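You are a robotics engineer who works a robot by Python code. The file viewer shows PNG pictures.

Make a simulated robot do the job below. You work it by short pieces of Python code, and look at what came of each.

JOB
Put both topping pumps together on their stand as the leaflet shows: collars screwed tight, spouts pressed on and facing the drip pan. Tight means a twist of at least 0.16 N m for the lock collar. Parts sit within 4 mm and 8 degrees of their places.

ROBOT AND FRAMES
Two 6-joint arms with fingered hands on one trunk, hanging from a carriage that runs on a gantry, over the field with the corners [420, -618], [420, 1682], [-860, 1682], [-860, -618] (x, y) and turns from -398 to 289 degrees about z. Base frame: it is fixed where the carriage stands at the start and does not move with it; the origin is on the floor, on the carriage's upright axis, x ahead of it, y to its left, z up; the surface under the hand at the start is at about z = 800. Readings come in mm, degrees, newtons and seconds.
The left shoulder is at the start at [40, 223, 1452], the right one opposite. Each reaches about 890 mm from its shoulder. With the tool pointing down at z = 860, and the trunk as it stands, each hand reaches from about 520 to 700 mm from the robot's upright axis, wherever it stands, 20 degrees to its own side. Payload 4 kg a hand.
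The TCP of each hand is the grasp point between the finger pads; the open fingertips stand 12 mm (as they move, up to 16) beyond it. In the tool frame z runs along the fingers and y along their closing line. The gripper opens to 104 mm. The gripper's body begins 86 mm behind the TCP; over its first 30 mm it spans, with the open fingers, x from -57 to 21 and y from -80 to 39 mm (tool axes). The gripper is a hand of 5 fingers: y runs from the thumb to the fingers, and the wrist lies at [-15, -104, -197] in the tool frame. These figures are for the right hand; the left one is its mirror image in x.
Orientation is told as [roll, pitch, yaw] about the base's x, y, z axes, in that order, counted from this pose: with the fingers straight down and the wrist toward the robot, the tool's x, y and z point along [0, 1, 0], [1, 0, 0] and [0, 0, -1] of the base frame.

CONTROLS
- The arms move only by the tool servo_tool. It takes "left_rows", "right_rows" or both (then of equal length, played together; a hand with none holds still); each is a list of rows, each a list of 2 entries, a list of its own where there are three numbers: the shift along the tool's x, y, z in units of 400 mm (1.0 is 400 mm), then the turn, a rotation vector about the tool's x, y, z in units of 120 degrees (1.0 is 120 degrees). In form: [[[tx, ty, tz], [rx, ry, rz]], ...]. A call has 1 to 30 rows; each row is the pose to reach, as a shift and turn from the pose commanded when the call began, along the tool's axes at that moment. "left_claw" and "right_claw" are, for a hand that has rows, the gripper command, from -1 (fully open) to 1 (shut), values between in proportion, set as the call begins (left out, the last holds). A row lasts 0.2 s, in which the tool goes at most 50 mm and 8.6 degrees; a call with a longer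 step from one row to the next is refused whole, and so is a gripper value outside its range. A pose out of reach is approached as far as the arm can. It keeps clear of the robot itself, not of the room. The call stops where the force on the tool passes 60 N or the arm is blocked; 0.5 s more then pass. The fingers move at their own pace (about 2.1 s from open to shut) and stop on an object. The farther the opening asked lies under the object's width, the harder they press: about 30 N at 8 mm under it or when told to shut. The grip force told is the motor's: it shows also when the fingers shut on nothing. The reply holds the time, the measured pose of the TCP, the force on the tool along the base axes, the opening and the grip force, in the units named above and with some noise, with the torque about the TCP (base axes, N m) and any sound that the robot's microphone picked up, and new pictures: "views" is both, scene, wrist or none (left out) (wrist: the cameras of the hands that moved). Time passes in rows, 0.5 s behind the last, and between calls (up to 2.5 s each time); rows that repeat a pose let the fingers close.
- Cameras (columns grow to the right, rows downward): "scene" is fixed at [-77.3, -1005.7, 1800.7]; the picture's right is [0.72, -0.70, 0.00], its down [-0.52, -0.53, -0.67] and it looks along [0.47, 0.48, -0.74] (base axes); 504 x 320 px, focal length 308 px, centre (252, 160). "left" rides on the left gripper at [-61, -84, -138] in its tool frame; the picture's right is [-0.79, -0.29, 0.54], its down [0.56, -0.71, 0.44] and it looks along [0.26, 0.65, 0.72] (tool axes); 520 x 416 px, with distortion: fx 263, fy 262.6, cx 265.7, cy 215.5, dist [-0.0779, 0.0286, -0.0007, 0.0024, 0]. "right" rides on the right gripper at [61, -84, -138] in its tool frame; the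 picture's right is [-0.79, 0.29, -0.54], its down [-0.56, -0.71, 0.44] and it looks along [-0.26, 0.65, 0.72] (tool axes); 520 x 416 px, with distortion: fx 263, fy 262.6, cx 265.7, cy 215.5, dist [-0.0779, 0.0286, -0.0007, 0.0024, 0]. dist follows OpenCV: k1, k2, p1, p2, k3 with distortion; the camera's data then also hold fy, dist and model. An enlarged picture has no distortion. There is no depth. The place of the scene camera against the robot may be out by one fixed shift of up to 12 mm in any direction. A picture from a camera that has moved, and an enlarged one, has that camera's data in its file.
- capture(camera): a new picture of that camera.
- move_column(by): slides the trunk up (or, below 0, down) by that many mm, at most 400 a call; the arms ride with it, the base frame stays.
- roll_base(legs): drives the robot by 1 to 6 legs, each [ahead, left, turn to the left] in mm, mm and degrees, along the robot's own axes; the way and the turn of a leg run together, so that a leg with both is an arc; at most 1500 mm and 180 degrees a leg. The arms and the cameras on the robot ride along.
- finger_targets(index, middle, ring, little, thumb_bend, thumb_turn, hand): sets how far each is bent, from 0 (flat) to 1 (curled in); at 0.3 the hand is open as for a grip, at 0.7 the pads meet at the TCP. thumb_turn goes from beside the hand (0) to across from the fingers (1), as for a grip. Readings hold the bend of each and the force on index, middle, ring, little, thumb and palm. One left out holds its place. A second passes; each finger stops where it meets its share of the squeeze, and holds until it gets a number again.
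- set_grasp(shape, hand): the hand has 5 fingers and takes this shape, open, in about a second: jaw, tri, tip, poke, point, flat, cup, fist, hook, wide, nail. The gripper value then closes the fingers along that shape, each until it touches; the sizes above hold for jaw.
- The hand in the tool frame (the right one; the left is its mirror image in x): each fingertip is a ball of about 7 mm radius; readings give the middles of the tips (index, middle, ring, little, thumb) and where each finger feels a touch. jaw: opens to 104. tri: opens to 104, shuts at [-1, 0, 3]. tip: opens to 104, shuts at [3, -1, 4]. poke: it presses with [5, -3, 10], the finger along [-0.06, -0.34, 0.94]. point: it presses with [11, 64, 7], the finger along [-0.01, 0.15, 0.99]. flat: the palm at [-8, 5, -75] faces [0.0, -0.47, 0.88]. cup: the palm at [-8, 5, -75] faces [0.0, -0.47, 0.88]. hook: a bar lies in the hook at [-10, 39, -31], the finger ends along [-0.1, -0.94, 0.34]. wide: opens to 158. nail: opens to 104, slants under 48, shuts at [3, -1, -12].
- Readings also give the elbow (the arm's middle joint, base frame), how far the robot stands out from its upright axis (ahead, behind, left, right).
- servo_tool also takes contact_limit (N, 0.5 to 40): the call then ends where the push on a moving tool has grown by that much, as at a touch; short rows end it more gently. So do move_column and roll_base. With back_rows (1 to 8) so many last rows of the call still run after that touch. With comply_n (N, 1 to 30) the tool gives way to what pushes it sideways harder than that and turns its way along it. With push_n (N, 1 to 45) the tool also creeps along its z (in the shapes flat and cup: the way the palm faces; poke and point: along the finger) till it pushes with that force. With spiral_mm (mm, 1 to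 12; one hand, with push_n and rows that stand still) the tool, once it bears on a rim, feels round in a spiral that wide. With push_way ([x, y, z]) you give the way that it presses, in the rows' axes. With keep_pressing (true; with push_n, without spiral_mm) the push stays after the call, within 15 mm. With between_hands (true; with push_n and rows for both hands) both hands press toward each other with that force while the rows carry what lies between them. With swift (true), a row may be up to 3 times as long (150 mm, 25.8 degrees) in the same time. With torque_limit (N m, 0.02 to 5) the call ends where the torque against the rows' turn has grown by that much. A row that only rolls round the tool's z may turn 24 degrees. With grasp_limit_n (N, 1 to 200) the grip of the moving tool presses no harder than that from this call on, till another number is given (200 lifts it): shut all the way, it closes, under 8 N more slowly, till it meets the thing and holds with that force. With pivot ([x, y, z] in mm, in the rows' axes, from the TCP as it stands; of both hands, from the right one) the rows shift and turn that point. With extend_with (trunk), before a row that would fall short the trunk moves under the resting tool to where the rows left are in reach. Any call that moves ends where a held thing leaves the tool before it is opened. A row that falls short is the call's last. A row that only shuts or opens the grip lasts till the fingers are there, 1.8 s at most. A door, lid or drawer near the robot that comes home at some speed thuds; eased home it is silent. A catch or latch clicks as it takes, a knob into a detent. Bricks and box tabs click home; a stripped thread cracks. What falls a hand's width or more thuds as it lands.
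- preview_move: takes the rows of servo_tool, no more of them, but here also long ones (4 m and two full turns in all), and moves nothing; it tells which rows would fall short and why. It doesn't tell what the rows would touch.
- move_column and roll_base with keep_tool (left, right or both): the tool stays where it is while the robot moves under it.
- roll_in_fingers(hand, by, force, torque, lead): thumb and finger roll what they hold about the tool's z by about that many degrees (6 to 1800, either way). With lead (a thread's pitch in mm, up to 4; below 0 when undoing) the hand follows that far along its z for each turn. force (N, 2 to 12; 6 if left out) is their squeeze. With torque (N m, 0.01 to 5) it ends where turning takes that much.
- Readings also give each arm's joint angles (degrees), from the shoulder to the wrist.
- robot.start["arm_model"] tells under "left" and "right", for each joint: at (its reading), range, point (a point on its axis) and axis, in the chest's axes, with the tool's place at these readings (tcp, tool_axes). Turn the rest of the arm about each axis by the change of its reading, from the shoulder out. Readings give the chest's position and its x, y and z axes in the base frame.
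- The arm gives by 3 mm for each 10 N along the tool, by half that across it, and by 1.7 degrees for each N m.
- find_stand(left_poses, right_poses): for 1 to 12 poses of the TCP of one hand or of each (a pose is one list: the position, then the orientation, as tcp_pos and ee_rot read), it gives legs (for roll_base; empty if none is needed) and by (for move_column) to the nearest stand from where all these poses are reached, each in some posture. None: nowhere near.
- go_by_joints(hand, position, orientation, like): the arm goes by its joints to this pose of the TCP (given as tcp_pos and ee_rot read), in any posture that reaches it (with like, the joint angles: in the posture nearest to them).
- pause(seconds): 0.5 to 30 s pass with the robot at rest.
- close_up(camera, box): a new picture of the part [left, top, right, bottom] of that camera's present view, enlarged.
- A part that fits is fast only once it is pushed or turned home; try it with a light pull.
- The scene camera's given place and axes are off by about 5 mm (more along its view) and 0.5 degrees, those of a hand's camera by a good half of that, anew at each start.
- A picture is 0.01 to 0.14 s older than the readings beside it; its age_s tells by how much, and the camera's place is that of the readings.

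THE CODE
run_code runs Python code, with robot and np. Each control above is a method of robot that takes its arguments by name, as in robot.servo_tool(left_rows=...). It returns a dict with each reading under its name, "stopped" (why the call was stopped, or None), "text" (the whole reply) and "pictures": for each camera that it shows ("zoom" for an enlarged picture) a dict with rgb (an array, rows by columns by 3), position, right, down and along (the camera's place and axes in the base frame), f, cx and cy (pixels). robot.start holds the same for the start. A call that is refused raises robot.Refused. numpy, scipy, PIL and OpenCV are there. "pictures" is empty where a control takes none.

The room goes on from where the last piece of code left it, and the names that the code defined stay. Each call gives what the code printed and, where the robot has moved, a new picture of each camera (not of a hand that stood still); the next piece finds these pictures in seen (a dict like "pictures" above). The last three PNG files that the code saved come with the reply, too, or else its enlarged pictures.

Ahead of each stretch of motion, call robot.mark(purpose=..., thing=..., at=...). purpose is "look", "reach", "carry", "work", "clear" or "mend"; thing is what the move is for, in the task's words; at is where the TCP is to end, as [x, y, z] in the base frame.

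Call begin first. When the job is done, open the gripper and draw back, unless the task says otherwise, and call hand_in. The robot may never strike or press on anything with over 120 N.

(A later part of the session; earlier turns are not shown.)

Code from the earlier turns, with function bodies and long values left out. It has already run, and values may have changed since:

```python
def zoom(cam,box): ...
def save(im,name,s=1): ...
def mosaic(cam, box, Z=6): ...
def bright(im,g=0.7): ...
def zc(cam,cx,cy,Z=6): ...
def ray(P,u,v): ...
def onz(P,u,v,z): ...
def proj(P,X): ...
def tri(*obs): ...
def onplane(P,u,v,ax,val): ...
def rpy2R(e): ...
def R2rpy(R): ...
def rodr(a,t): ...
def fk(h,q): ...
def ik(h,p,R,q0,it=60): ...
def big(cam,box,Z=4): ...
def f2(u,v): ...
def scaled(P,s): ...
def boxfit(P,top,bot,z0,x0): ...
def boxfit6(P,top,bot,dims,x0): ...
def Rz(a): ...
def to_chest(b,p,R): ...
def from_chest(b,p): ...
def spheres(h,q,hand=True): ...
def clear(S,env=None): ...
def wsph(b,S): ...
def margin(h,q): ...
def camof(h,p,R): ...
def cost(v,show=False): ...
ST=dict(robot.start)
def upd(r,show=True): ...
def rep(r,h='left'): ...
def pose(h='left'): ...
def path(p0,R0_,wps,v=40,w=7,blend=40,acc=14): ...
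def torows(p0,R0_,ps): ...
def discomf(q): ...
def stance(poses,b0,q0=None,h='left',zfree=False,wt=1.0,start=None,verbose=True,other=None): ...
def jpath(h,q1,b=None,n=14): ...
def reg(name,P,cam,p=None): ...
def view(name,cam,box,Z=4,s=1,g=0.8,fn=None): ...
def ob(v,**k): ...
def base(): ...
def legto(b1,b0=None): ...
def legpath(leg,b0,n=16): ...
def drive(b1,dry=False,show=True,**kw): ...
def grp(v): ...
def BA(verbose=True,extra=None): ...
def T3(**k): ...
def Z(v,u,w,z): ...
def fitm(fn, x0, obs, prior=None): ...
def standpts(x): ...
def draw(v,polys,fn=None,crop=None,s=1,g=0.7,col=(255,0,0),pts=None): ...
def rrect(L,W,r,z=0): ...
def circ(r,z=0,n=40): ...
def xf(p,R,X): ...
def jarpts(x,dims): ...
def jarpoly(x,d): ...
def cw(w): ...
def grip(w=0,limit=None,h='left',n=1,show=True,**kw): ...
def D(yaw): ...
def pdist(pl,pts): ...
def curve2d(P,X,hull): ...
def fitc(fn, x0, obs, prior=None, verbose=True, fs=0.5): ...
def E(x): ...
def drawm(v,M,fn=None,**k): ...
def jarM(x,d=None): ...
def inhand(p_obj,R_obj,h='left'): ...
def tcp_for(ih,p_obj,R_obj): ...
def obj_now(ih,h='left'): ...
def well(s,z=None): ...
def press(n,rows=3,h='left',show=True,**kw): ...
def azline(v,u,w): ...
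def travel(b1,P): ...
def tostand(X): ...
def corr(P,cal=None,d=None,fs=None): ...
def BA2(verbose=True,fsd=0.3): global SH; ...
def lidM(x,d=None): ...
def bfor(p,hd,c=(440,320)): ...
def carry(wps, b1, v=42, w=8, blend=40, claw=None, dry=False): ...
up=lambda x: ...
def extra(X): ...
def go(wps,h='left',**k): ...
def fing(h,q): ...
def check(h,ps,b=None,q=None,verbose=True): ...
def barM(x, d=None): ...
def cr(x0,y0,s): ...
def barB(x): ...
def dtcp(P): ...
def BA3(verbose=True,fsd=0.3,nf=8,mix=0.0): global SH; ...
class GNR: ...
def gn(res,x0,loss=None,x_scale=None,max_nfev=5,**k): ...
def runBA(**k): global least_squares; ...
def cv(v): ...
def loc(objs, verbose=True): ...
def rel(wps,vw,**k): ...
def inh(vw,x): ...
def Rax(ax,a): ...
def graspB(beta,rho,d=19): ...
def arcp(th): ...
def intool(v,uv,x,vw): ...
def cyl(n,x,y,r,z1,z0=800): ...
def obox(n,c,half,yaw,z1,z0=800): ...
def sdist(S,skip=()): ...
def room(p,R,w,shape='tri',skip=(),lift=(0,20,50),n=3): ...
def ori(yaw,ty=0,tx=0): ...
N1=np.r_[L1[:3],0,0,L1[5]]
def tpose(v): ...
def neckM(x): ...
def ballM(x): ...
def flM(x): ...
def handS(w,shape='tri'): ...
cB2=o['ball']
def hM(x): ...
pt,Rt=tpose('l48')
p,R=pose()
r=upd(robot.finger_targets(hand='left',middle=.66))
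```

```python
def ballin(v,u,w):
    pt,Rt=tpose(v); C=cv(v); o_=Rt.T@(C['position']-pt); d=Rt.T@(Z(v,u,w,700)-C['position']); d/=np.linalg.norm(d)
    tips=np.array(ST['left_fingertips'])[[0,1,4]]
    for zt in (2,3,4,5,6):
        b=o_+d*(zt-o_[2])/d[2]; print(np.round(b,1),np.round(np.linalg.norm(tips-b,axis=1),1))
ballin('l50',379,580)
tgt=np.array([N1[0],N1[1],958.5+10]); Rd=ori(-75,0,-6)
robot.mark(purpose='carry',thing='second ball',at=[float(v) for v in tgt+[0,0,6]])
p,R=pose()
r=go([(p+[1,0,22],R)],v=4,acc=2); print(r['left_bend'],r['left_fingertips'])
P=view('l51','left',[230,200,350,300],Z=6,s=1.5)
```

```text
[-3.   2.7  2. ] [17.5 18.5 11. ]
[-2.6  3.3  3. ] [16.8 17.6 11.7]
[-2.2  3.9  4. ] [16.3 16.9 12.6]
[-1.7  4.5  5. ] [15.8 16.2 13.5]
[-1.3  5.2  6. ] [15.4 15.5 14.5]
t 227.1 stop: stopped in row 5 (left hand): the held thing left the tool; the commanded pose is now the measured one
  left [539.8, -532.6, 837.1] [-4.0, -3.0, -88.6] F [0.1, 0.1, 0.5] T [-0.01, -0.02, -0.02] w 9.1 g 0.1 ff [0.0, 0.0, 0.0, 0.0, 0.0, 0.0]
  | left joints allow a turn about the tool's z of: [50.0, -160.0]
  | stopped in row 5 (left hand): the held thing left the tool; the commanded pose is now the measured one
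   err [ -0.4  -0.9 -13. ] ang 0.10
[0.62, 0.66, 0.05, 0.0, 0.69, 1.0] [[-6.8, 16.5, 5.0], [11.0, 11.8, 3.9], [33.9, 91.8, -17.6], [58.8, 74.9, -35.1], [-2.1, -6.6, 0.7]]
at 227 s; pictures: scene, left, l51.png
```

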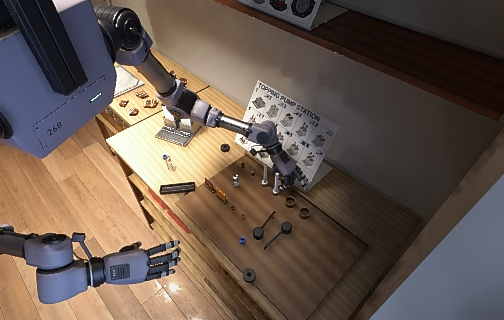

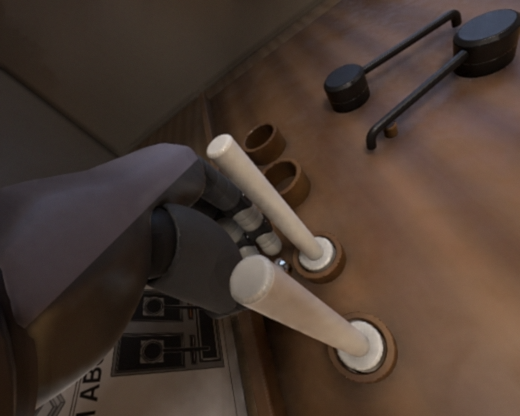

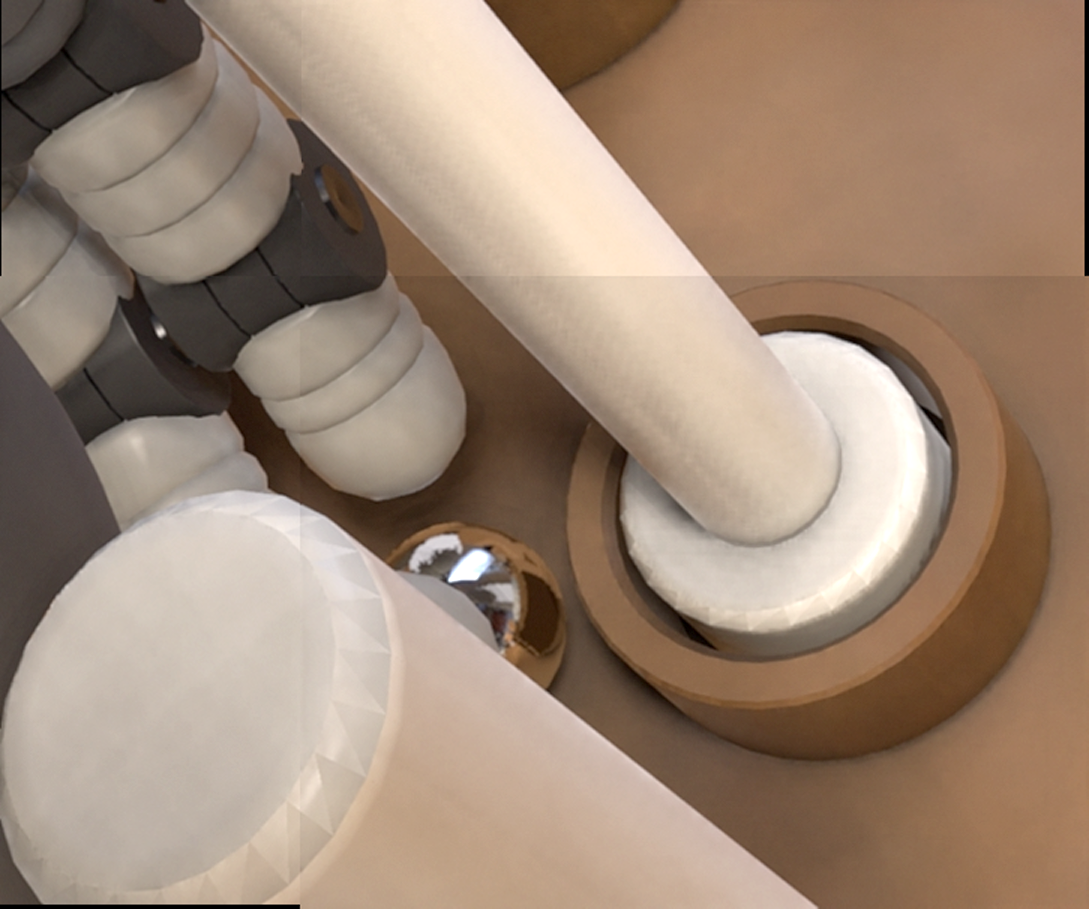

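```python
o=loc(dict(ball=dict(fn=ballM,x=cB2,sd=[5,5,0.3],obs=[('l51','Pc',(463,626))]),
 h2=dict(fn=hM,x=np.array([510.15,-533.5,822]),sd=[.4,.4,.4],obs=[('l51','rim',[(820,280),(930,325),(1003,440),(985,545),(880,665),(750,706),(630,665),(568,530),(585,430)])])))
cB2=o['ball']; cyl('h2',510.15,-533.3,17.4,822)
for yaw in (-85,-89,-93):
  for ty in (-2,-4):
    R=ori(yaw,ty,0); pp=cB2-R@np.array([0.5,-0.5,3.5])
    print(yaw,ty,room(pp,R,30,'tri',lift=(0,10,20,40),n=4),room(pp,R,12,'tri',lift=(0,),n=2),room(pp+[1,0,45],R,104,'tri',lift=(0,),n=2),room(pp+[1,0,45],R,104,'trif',lift=(0,),n=2))
```

```text
ball [537.37, -536.51, 821.01] sd [0.5, 0.6, 0.3]
h2 [510.12, -533.8, 821.91] sd [0.36, 0.41, 0.38]
-85 -2 [(2.5, 'rod2'), (6.8, 'h2'), (6.8, 'rail'), (14.2, 'rod1')] [(1.9, 'h2'), (2.5, 'rod2')] [(7.3, 'rod1'), (20.0, 'rod2')] [(7.3, 'rod1'), (20.0, 'rod2')]
-85 -4 [(6.0, 'rod2'), (6.5, 'rail'), (6.8, 'h2'), (15.1, 'bh1')] [(1.9, 'h2'), (6.0, 'rod2')] [(8.9, 'rod1'), (21.7, 'rod2')] [(8.9, 'rod1'), (21.7, 'rod2')]
-89 -2 [(2.7, 'rod2'), (7.0, 'h2'), (8.6, 'rail'), (14.1, 'bh1')] [(0.9, 'h2'), (2.7, 'rod2')] [(10.5, 'rod1'), (19.2, 'rod2')] [(10.5, 'rod1'), (19.2, 'rod2')]
-89 -4 [(6.2, 'rod2'), (7.0, 'h2'), (8.3, 'rail'), (14.6, 'bh1')] [(0.9, 'h2'), (6.2, 'rod2')] [(12.3, 'rod1'), (20.9, 'rod2')] [(12.3, 'rod1'), (20.9, 'rod2')]
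-93 -2 [(2.9, 'rod2'), (5.6, 'h2'), (10.5, 'rail'), (13.9, 'bh1')] [(-0.1, 'h2'), (2.9, 'rod2')] [(14.0, 'rod1'), (18.4, 'rod2')] [(14.0, 'rod1'), (18.4, 'rod2')]
-93 -4 [(5.6, 'h2'), (6.4, 'rod2'), (10.2, 'rail'), (14.2, 'bh1')] [(-0.1, 'h2'), (6.4, 'rod2')] [(15.8, 'rod1'), (20.1, 'rod2')] [(15.8, 'rod1'), (20.1, 'rod2')]
at 227 s; pictures: none, as the robot has not moved
```

```python
Rg=ori(-89,-3.5,0); BT=np.array([0.0,-0.5,3.5]); pg=cB2-Rg@BT
robot.mark(purpose='mend',thing='second ball',at=[float(v) for v in pg])
r=go([(pg+[1,0,48],Rg)],v=14,w=4)
r=upd(robot.set_grasp(shape='tri',hand='left')); print(r['left_bend'],r['left_fingertips'])
p,R=pose()
r=go([(pg+[0.5,0,24],Rg)],v=3.5,acc=2,claw=cw(29),grasp_limit_n=12); print(r['left_bend'],r['left_fingertips'])
P=view('l52','left',[230,200,350,300],Z=6,s=1.5)
```

```text
t 228.3 stop: None
  left [539.7, -536.2, 871.9] [-3.4, 0.0, -89.0] F [-0.5, 0.0, 1.1] T [0.02, 0.02, 0.0] w 9.1 g 0.0 ff [0.0, 0.1, 0.0, 0.1, 0.0, 0.0]
  | left joints allow a turn about the tool's z of: [70.0, -170.0]
   err [ 1.1  0.8 -0.6] ang 0.10
t 229.2 stop: None
  left [539.7, -536.2, 871.7] [-3.4, 0.0, -88.9] F [0.9, -0.6, 0.1] T [0.01, -0.03, 0.01] w 98.0 g 0.0 ff [0.1, 0.0, 0.0, 0.0, 0.1, 0.0]
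[0.31, 0.31, 0.93, 0.92, 0.33, 0.98] [[-11.1, 57.0, 4.4], [10.2, 56.7, 3.7], [25.8, -7.1, -52.0], [41.7, -10.4, -55.2], [0.2, -57.6, 2.1]]
t 231.2 stop: None
  left [538.3, -538.8, 847.4] [-3.6, 0.0, -89.1] F [-1.1, -0.2, -0.3] T [-0.01, 0.01, 0.01] w 27.2 g 0.1 ff [0.0, 0.1, 0.0, 0.1, 0.0, 0.0]
  | left joints allow a turn about the tool's z of: [60.0, -160.0]
   err [ 0.2 -1.8 -1.1] ang 0.14
[0.59, 0.59, 0.95, 0.96, 0.6, 1.0] [[-6.7, 22.3, 4.6], [10.1, 21.1, 3.8], [25.5, -7.2, -55.2], [42.2, -9.7, -61.1], [0.6, -21.0, 3.4]]
at 231 s; pictures: scene, left, l52.png
```

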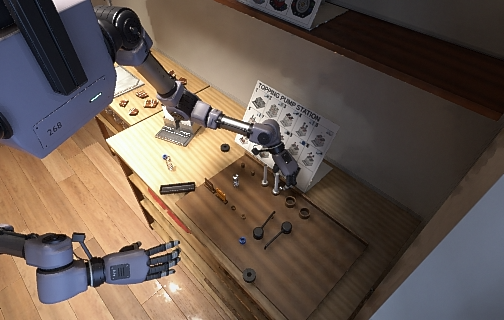

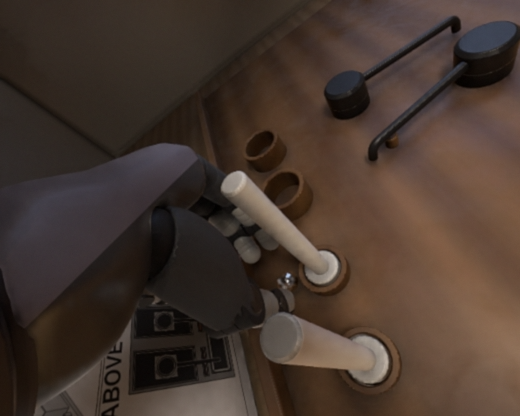

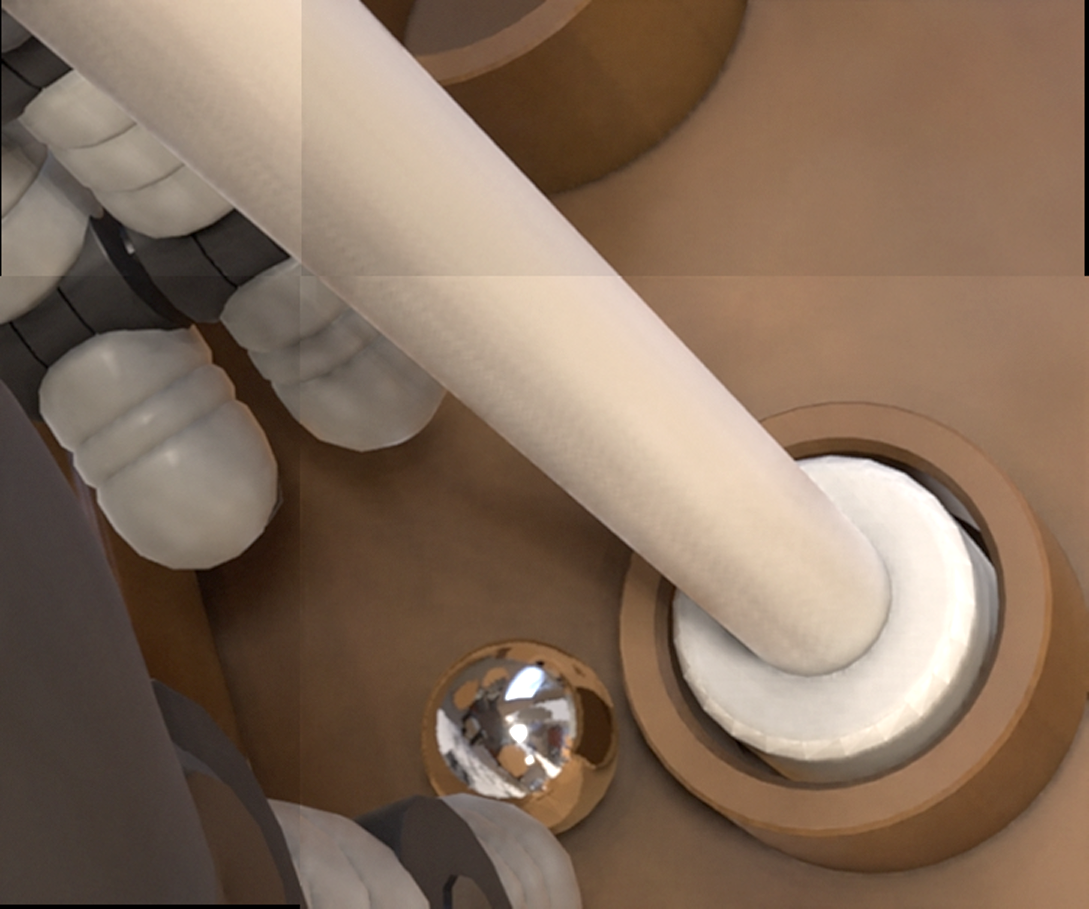

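```python
cB2=Z('l52',521,738,821); print(cB2,tpose('l52')[0])
pg=cB2-Rg@np.array([0.0,-0.5,3.0])
r=rel([(pg+[0,0,10],Rg),(pg,Rg)],'l52',v=4,contact_limit=2,blend=4); print(r['left_fingertips'])
P=view('l53','left',[230,200,350,300],Z=6,s=1.5)
```

```text
[ 537.1 -537.1  821. ] [ 538.2 -538.5  847.7]
t 232.8 stop: None
  left [536.4, -535.2, 824.7] [-3.6, 0.0, -89.1] F [0.2, 0.5, 0.0] T [0.0, 0.0, 0.0] w 27.0 g 0.0 ff [0.1, 0.2, 0.0, 0.0, 0.0, 0.0]
  | left joints allow a turn about the tool's z of: [50.0, -150.0]
   err [-1.   2.7  1. ] ang 0.10
[[-6.7, 22.3, 4.6], [10.1, 21.1, 3.8], [25.5, -7.2, -55.2], [42.2, -9.7, -61.1], [0.6, -21.0, 3.4]]
at 233 s; pictures: scene, left, l53.png
```

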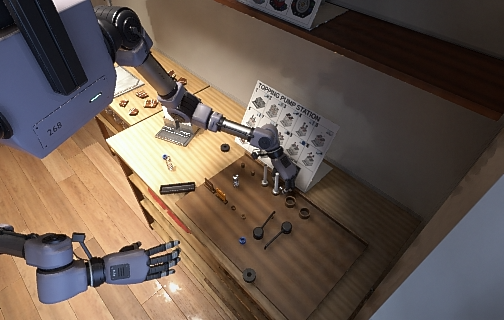

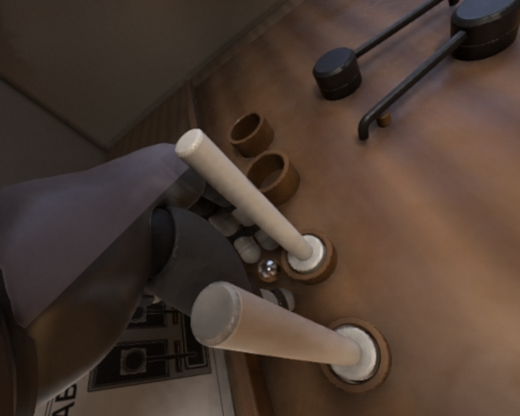

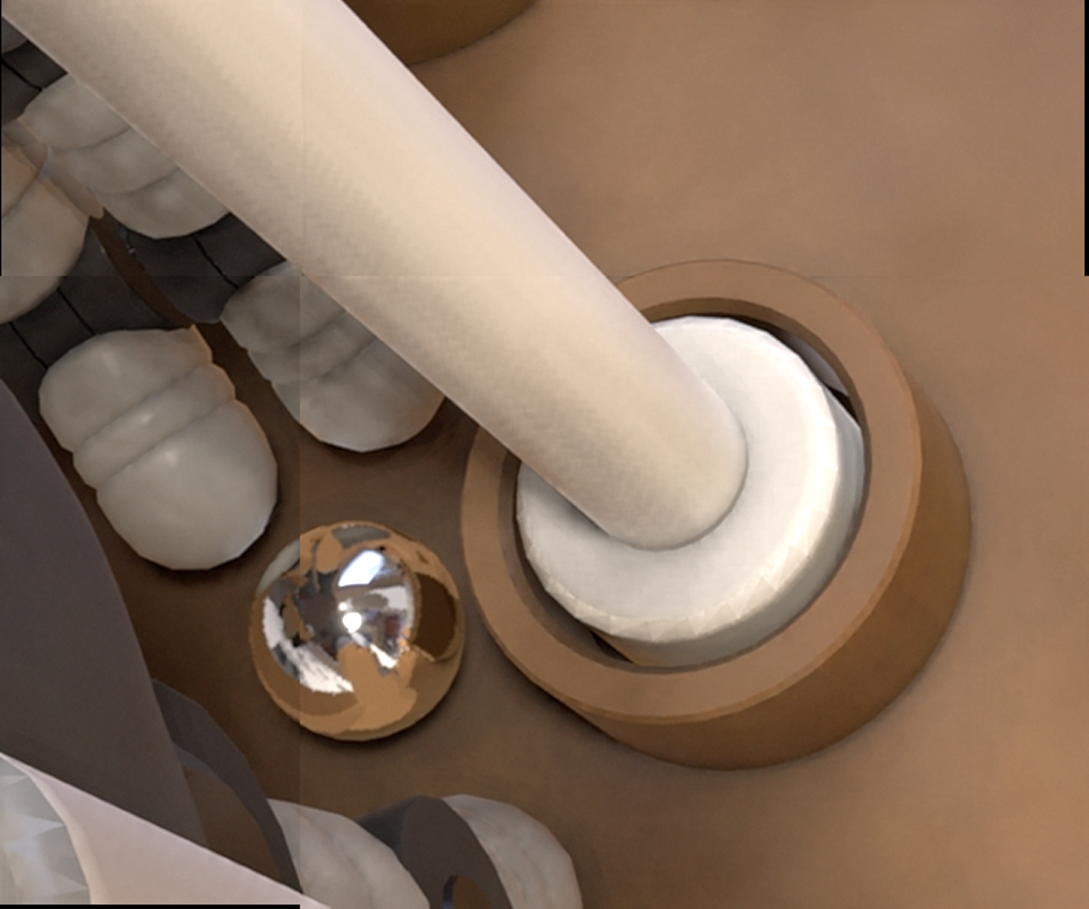

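```python
pt,Rt=tpose('l53'); b=Rt.T@(Z('l53',357,631,821)-pt); print(pt,b)
d=np.array([b[0]+0.6,b[1]+0.5,0.3])
r=upd(robot.servo_tool(left_rows=[[list(d*k/400),[0,0,0]] for k in (0.6,1,1,1)],push_n=2.5)); print(r['left_fingertips'])
r=grip(0,limit=6,n=8,push_n=2.5); print(r['left_bend'],r['left_fingertips'])
P=view('l54','left',[230,200,350,300],Z=6,s=1.5)
```

```text
[ 536.6 -535.3  824.1] [0.5 0.7 3. ]
t 234.1 stop: None
  left [539.7, -538.4, 825.5] [-3.4, 0.1, -88.9] F [0.3, 0.8, 1.4] T [-0.01, -0.02, 0.0] w 28.1 g 0.1 ff [0.0, 1.6, 0.0, 0.0, 0.0, 0.1]
  | left_touch: [-, [13.9, 18.6, 11.8], -, -, -]
  | left joints allow a turn about the tool's z of: [50.0, -150.0]
[[-6.7, 22.3, 4.6], [10.1, 21.1, 3.8], [25.5, -7.2, -55.2], [42.2, -9.7, -61.1], [0.6, -21.0, 3.4]]
t 237.1 stop: None
  left [539.6, -538.6, 825.4] [-3.5, -0.1, -89.0] F [-0.7, 0.6, 2.8] T [0.04, 0.0, 0.01] w 4.9 g 6.0 ff [5.9, 2.1, 0.1, 0.0, 8.9, 0.0]
  | left_touch: [[-4.1, 5.9, 5.2], [6.4, 4.2, 3.9], -, -, [-0.1, -9.6, 4.9]]
  | left joints allow a turn about the tool's z of: [50.0, -150.0]
[0.67, 0.7, 1.0, 1.0, 0.67, 1.0] [[-6.3, 9.7, 5.4], [10.0, 7.7, 3.2], [26.2, -4.8, -66.0], [42.6, -7.3, -69.8], [1.1, -15.1, 3.7]]
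at 237 s; pictures: scene, left, l54.png
```

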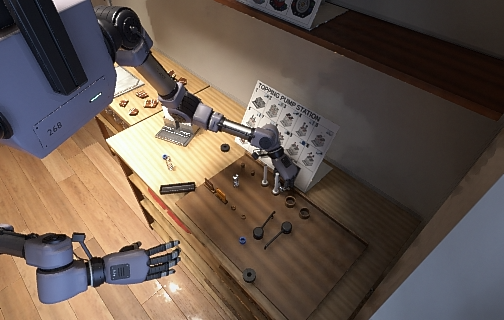

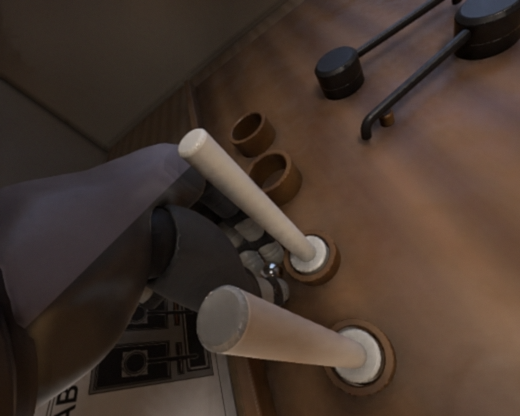

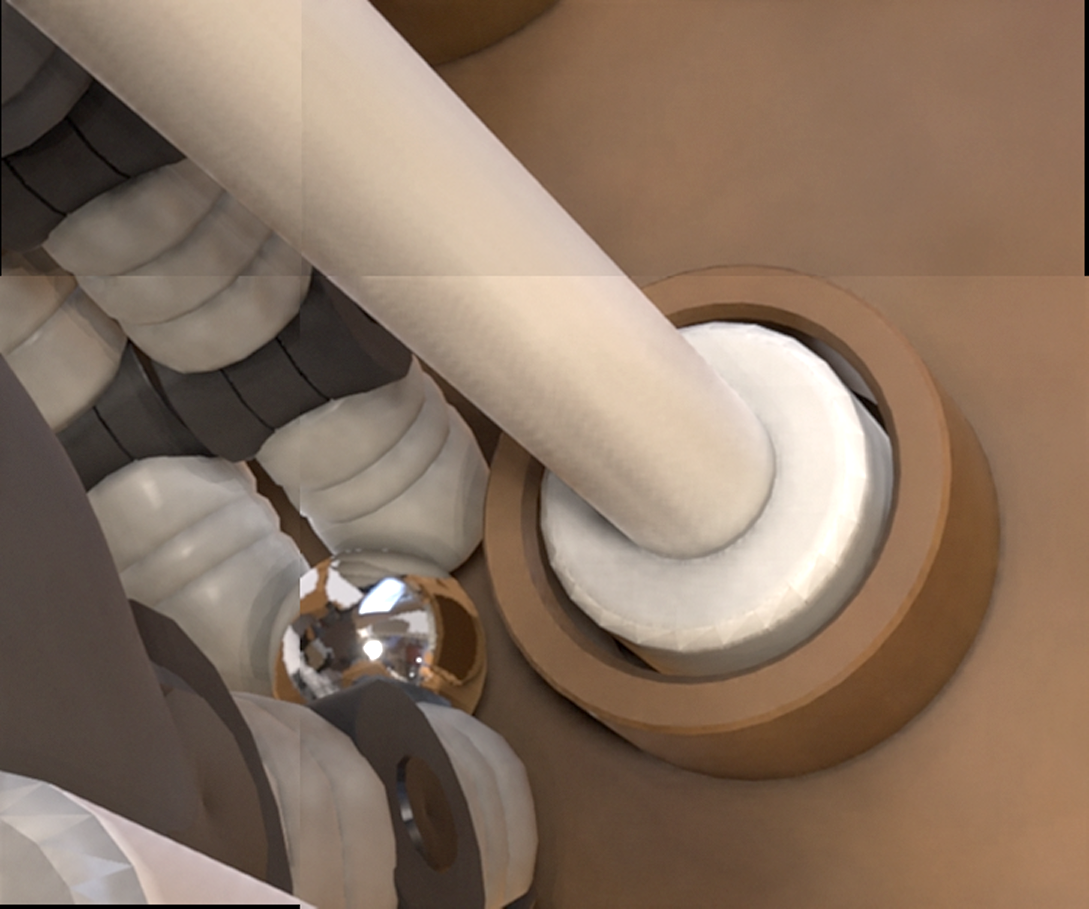

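```python
Rd=ori(-75); tgt=np.array([N1[0],N1[1],958.5+10])
robot.mark(purpose='carry',thing='second ball',at=[float(v) for v in tgt+[0,0,4]])
p,R=pose()
r=go([(p+[1,0,30],R)],v=8,acc=3); print(r['left_bend'],r['left_fingertips'])
P=view('l55','left',[230,200,350,300],Z=6,s=1.5)
```

```text
t 238.6 stop: None
  left [537.9, -538.6, 853.5] [-3.4, 0.1, -88.8] F [-0.7, -0.3, -0.2] T [0.01, 0.01, 0.0] w 4.9 g 6.0 ff [5.6, 2.2, 0.0, 0.0, 7.3, 0.0]
  | left_touch: [[-3.5, 6.0, 5.0], [5.3, 3.9, 4.0], -, -, [-0.8, -9.2, 3.2]]
  | left joints allow a turn about the tool's z of: [60.0, -160.0]
   err [-2.7  0.  -1.9] ang 0.30
[0.67, 0.7, 1.0, 1.0, 0.67, 1.0] [[-6.3, 9.7, 5.4], [10.0, 7.7, 3.2], [26.2, -4.8, -66.0], [42.6, -7.3, -69.8], [1.1, -15.1, 3.7]]
at 239 s; pictures: scene, left, l55.png
```

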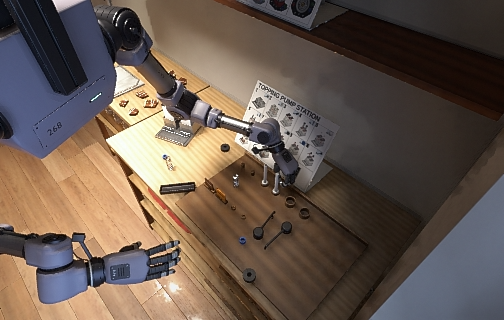

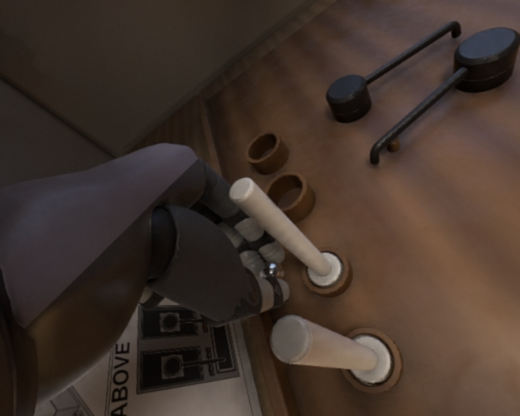

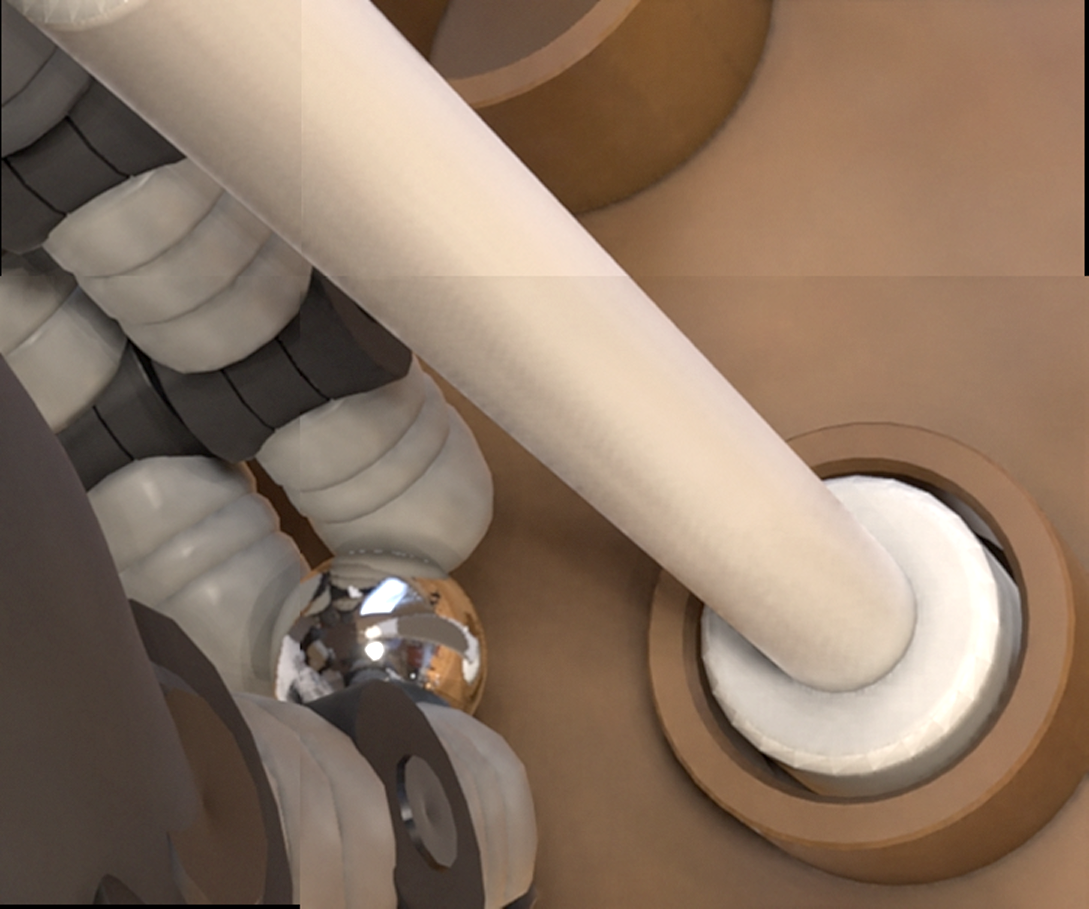

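```python
ballin('l55',380,660)
b1=bfor(tgt,-66,(455,350)); hov=(tgt+[0,0,34],Rd); T=travel(b1,hov); print(b1,T[0],R2rpy(T[1]))
p,R=pose()
r=go([(p+[3,0,30],R),(np.r_[p[0]+3,p[1],962],R),T],v=28,w=7,acc=8,blend=20,show=False)
assert r['left_gripper_force']>3 and not r['stopped']
drive(b1); print(ST['left_fingertips'])
P=view('l56','left',[200,200,374,374],Z=6)
P=view('r56','right',[90,130,190,230],Z=6,s=1.5)
```

```text
[-0.9 -3.   2. ] [14.2 15.4 12.4]
[-0.5 -2.4  3. ] [13.7 14.6 12.8]
[-0.  -1.9  4. ] [13.2 13.9 13.3]
[ 0.4 -1.3  5. ] [12.9 13.3 13.9]
[ 0.8 -0.7  6. ] [12.6 12.7 14.6]
[ -15.3  379.8  -66.  1453. ] [ 497.7 -535.8 1002.5] [  0.    0.  -76.5]
   err [1.6 2.2 0.9] ang 0.29
leg [-584.1  233.7    1.5] {'left': (32.0, 'neck1', 19), 'right': (268.0, 'table', 25)} ymin -249 tcp max x 499 end [ 491.   108.7 1003.4]
t 244.7 stop: None
  left [492.9, 99.8, 1003.3] [-0.1, 0.0, -75.3] F [-0.4, -0.6, 0.1] T [0.0, -0.01, 0.03] w 4.9 g 6.0 ff [5.6, 2.1, 0.0, 0.0, 6.8, 0.0]
  | left_touch: [[-4.7, 6.2, 4.9], [5.7, 4.2, 4.0], -, -, [-0.3, -9.4, 3.9]]
[[-6.3, 9.7, 5.4], [9.6, 7.4, 4.1], [26.2, -4.8, -66.0], [42.7, -6.2, -69.9], [1.1, -15.1, 3.7]]
at 245 s; pictures: scene, right, left, l56.png, r56.png
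```

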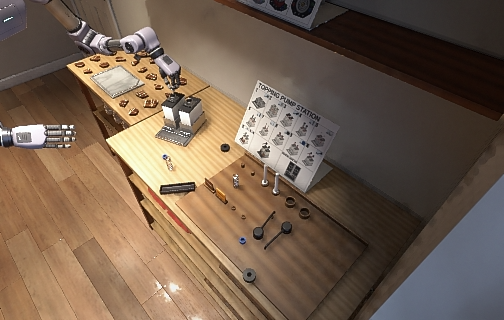

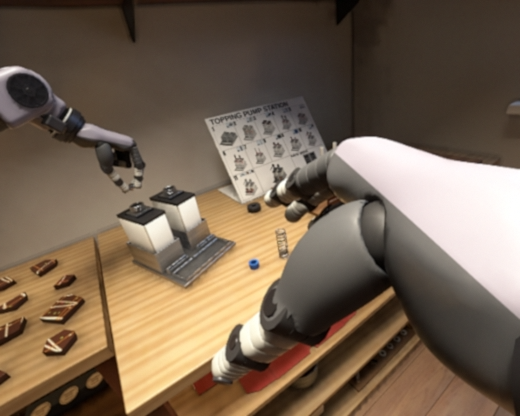

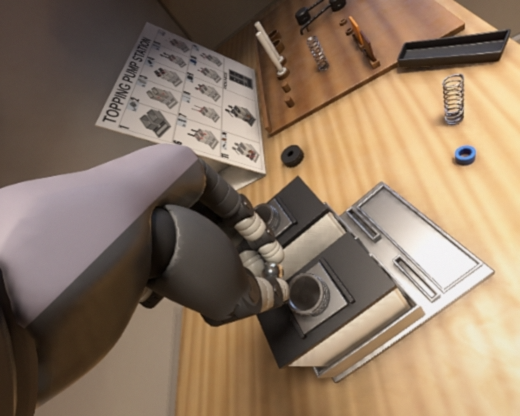

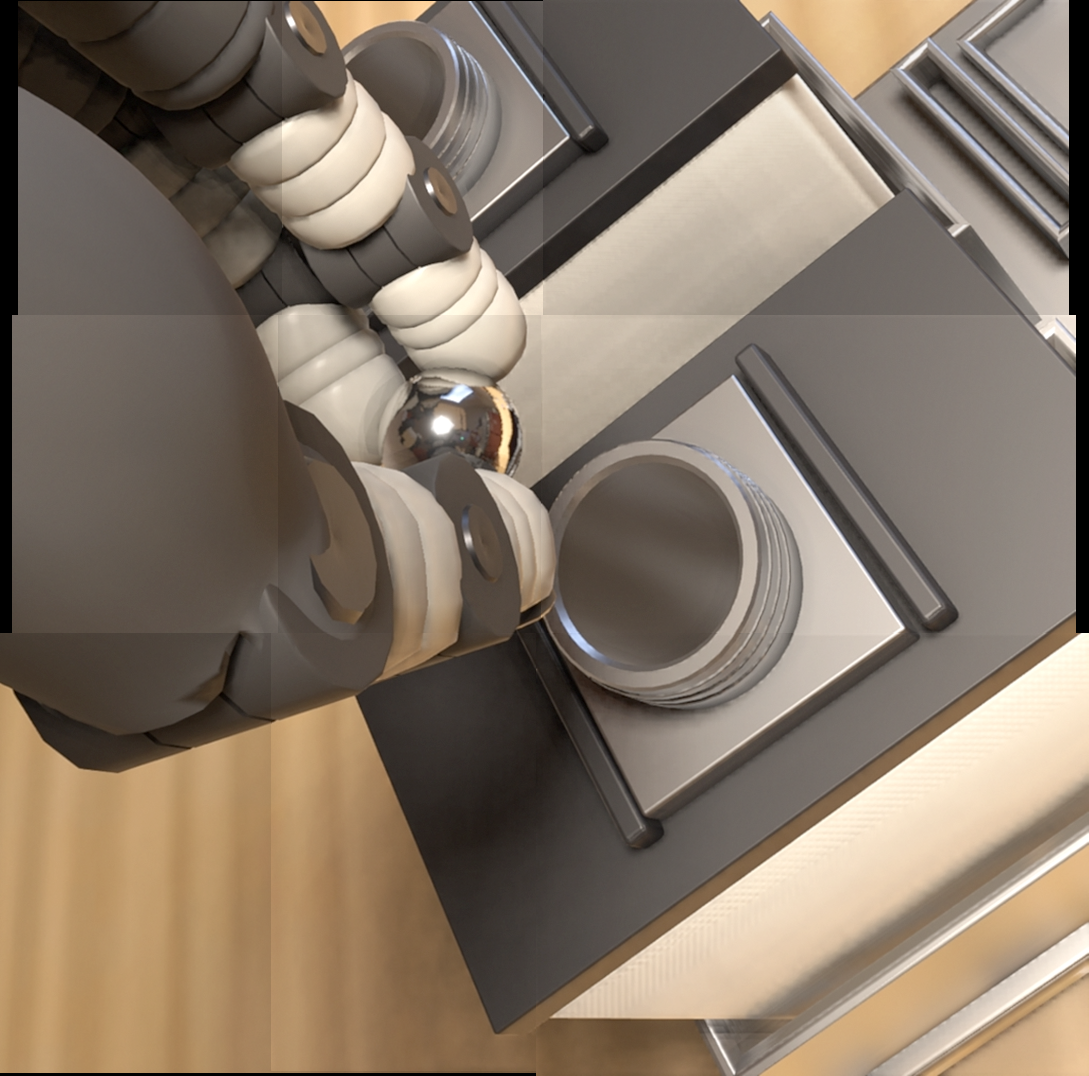

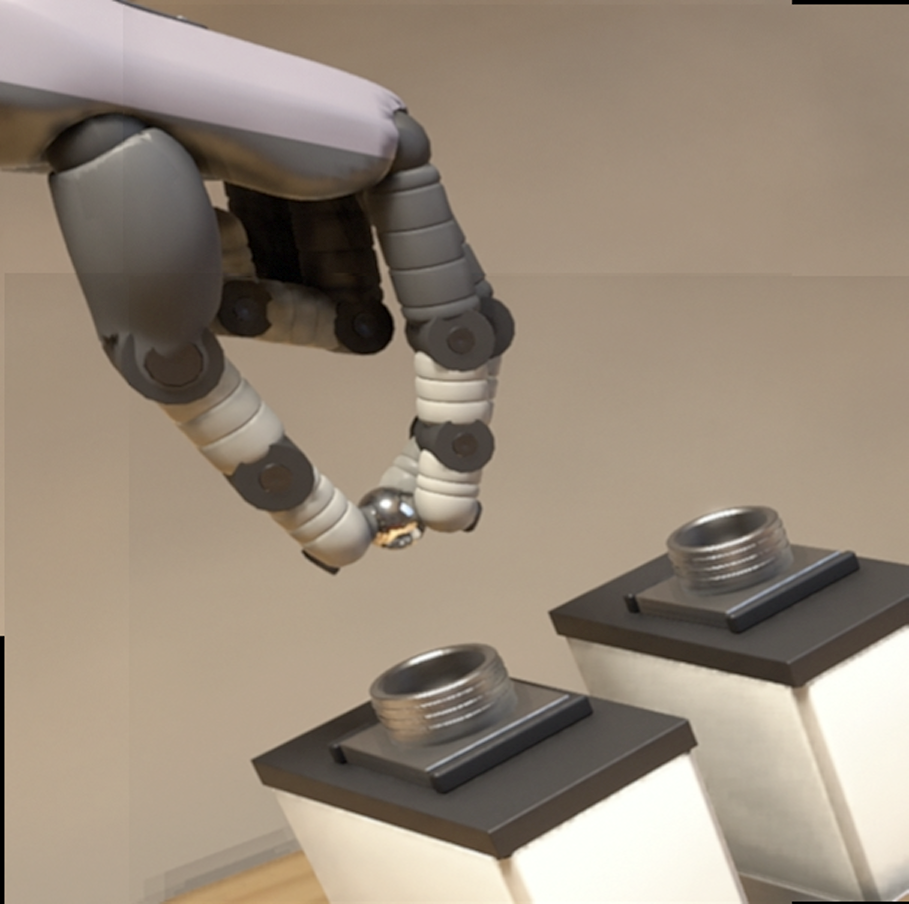

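```python
o=loc(dict(neck=dict(fn=flM,x=np.r_[N1[0],N1[1],959,22.3],sd=[3,3,0.7,3],obs=[('l56','bore',[(742,545),(712,645),(640,671),(730,495),(660,462),(580,500),(559,580)]),('l56','Pfr',(735,376)),('l56','Pfl',(904,628)),('l56','Pbl',(648,812)),('r56','Pc',(436,671))]),
 ball=dict(fn=ballM,x=pose()[0]-[0,0,4],obs=[('l56','Pc',(452,441)),('r56','Pc',(392,517))])))
pt,Rt=tpose('l56'); bt=Rt.T@(o['ball']-pt); print(pt,bt)
P=view('l56b','left',[330,170,504,330],Z=6)
P=view('l56c','left',[385,15,520,180],Z=6)
P=view('r56c','right',[230,205,300,275],Z=6,s=1.5)
```

```text
big res neck l56 bore [0.4 1.3 1.2 1.2 0.2 0.6 0.5]
neck [489.05, 106.4, 959.27, 21.29] sd [0.8, 0.66, 0.58, 0.38]
ball [492.91, 101.26, 998.73] sd [0.96, 0.72, 0.8]
[ 493.3   99.6 1003.1] [ 0.1 -1.7  4.3]
at 245 s; pictures: l56b.png, l56c.png, r56c.png
```

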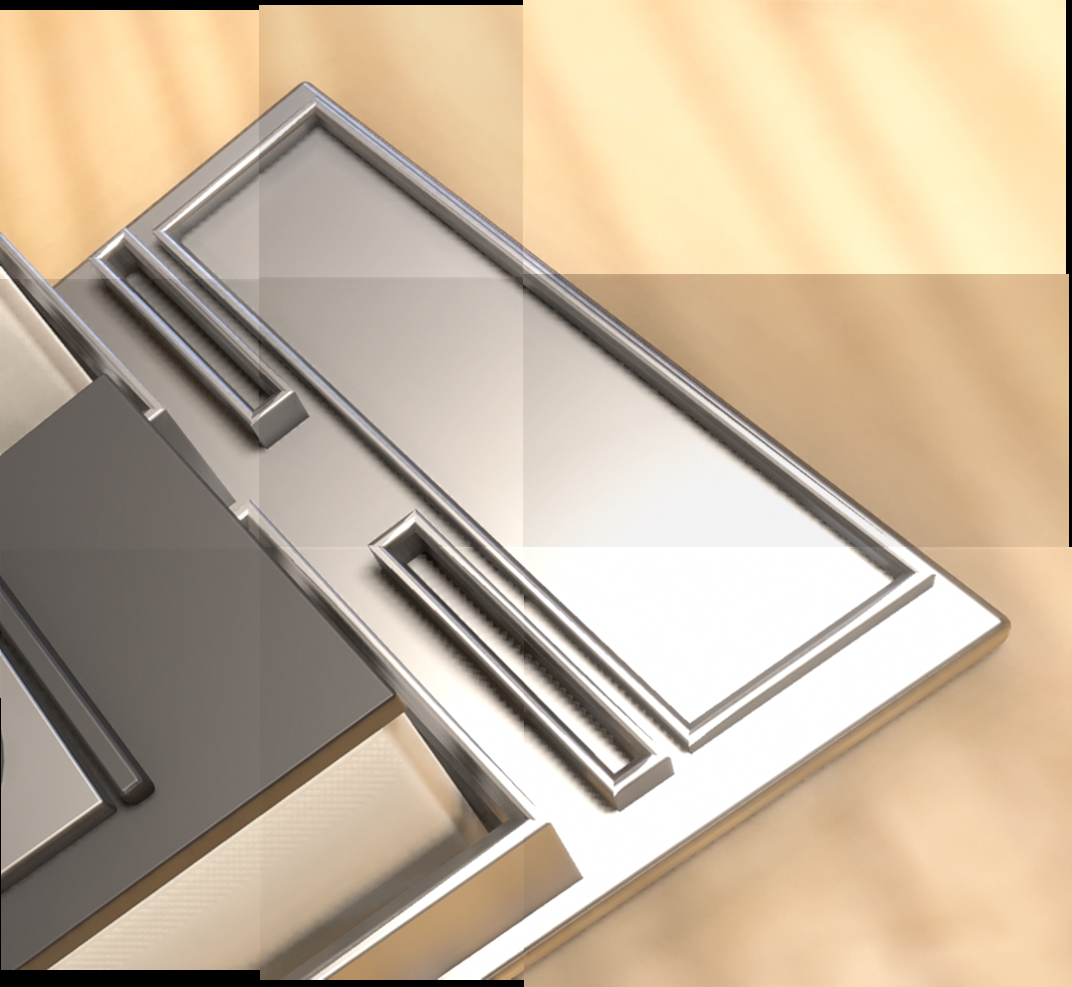

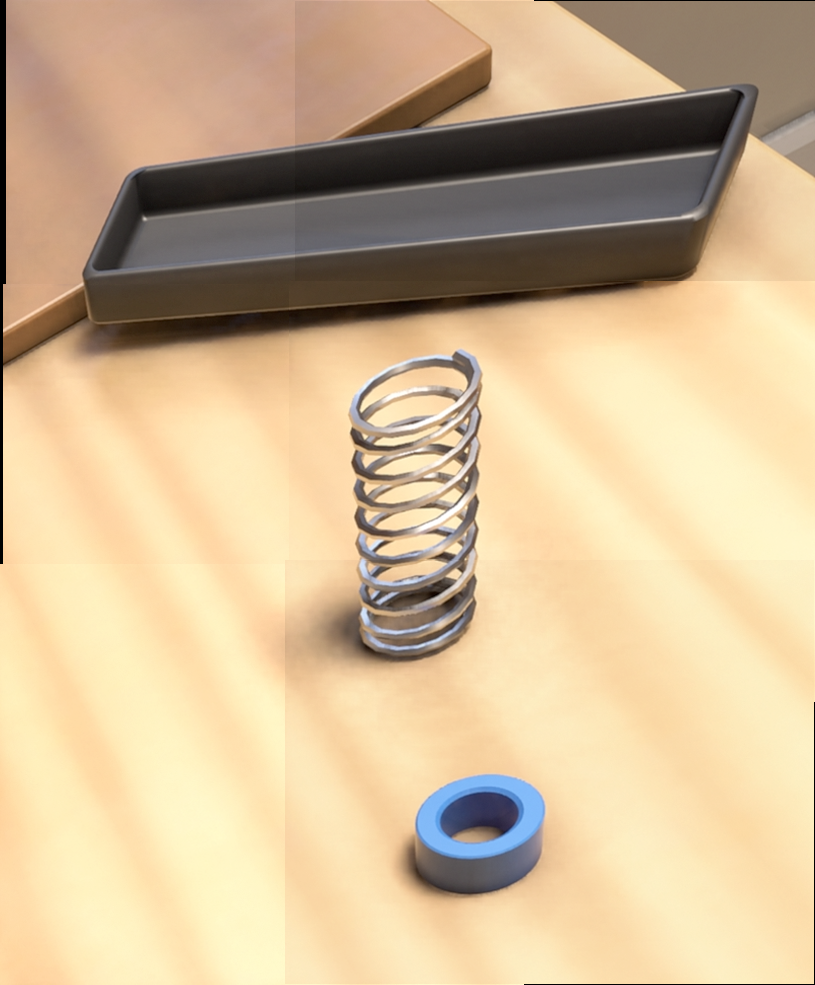

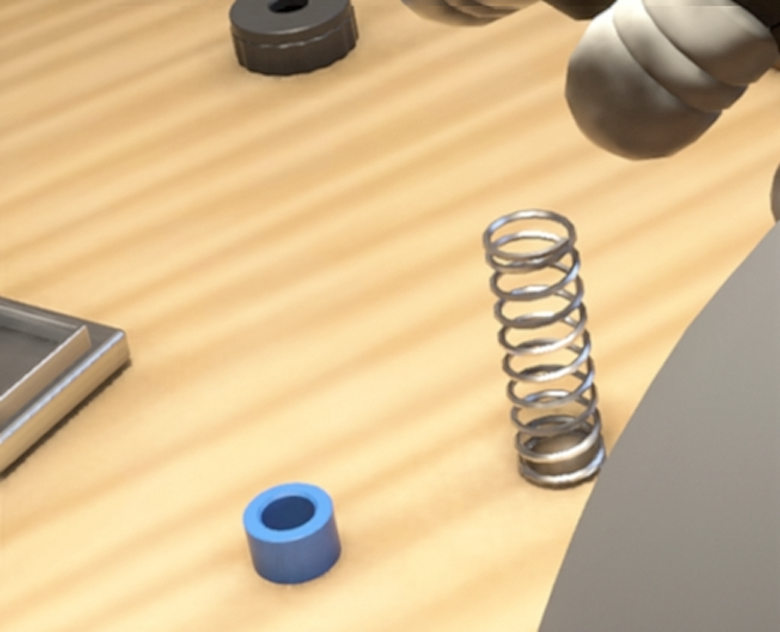

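```python
NK1=o['neck'][:3].copy()
pd=NK1+[0,0,10.6]-Rd@bt
r=rel([(pd+[0,0,10],Rd),(pd,Rd)],'l56',v=8,contact_limit=2.5,blend=8)
P=view('l57','left',[225,215,345,335],Z=6,s=1.5)
P=view('r57','right',[105,165,165,225],Z=6,s=2)
```

```text
t 246.2 stop: None
  left [489.4, 105.4, 974.2] [-0.1, 0.1, -74.9] F [-0.4, 0.4, -0.2] T [0.03, -0.01, -0.02] w 4.9 g 5.5 ff [5.6, 2.1, 0.1, 0.1, 6.8, 0.1]
  | left_touch: [[-3.4, 5.9, 4.9], [5.7, 4.0, 4.7], -, -, [0.8, -9.1, 3.8]]
  | left joints allow a turn about the tool's z of: [100.0, -130.0]
   err [ 0.4  0.5 -0.2] ang 0.16
at 246 s; pictures: scene, left, l57.png, r57.png
```

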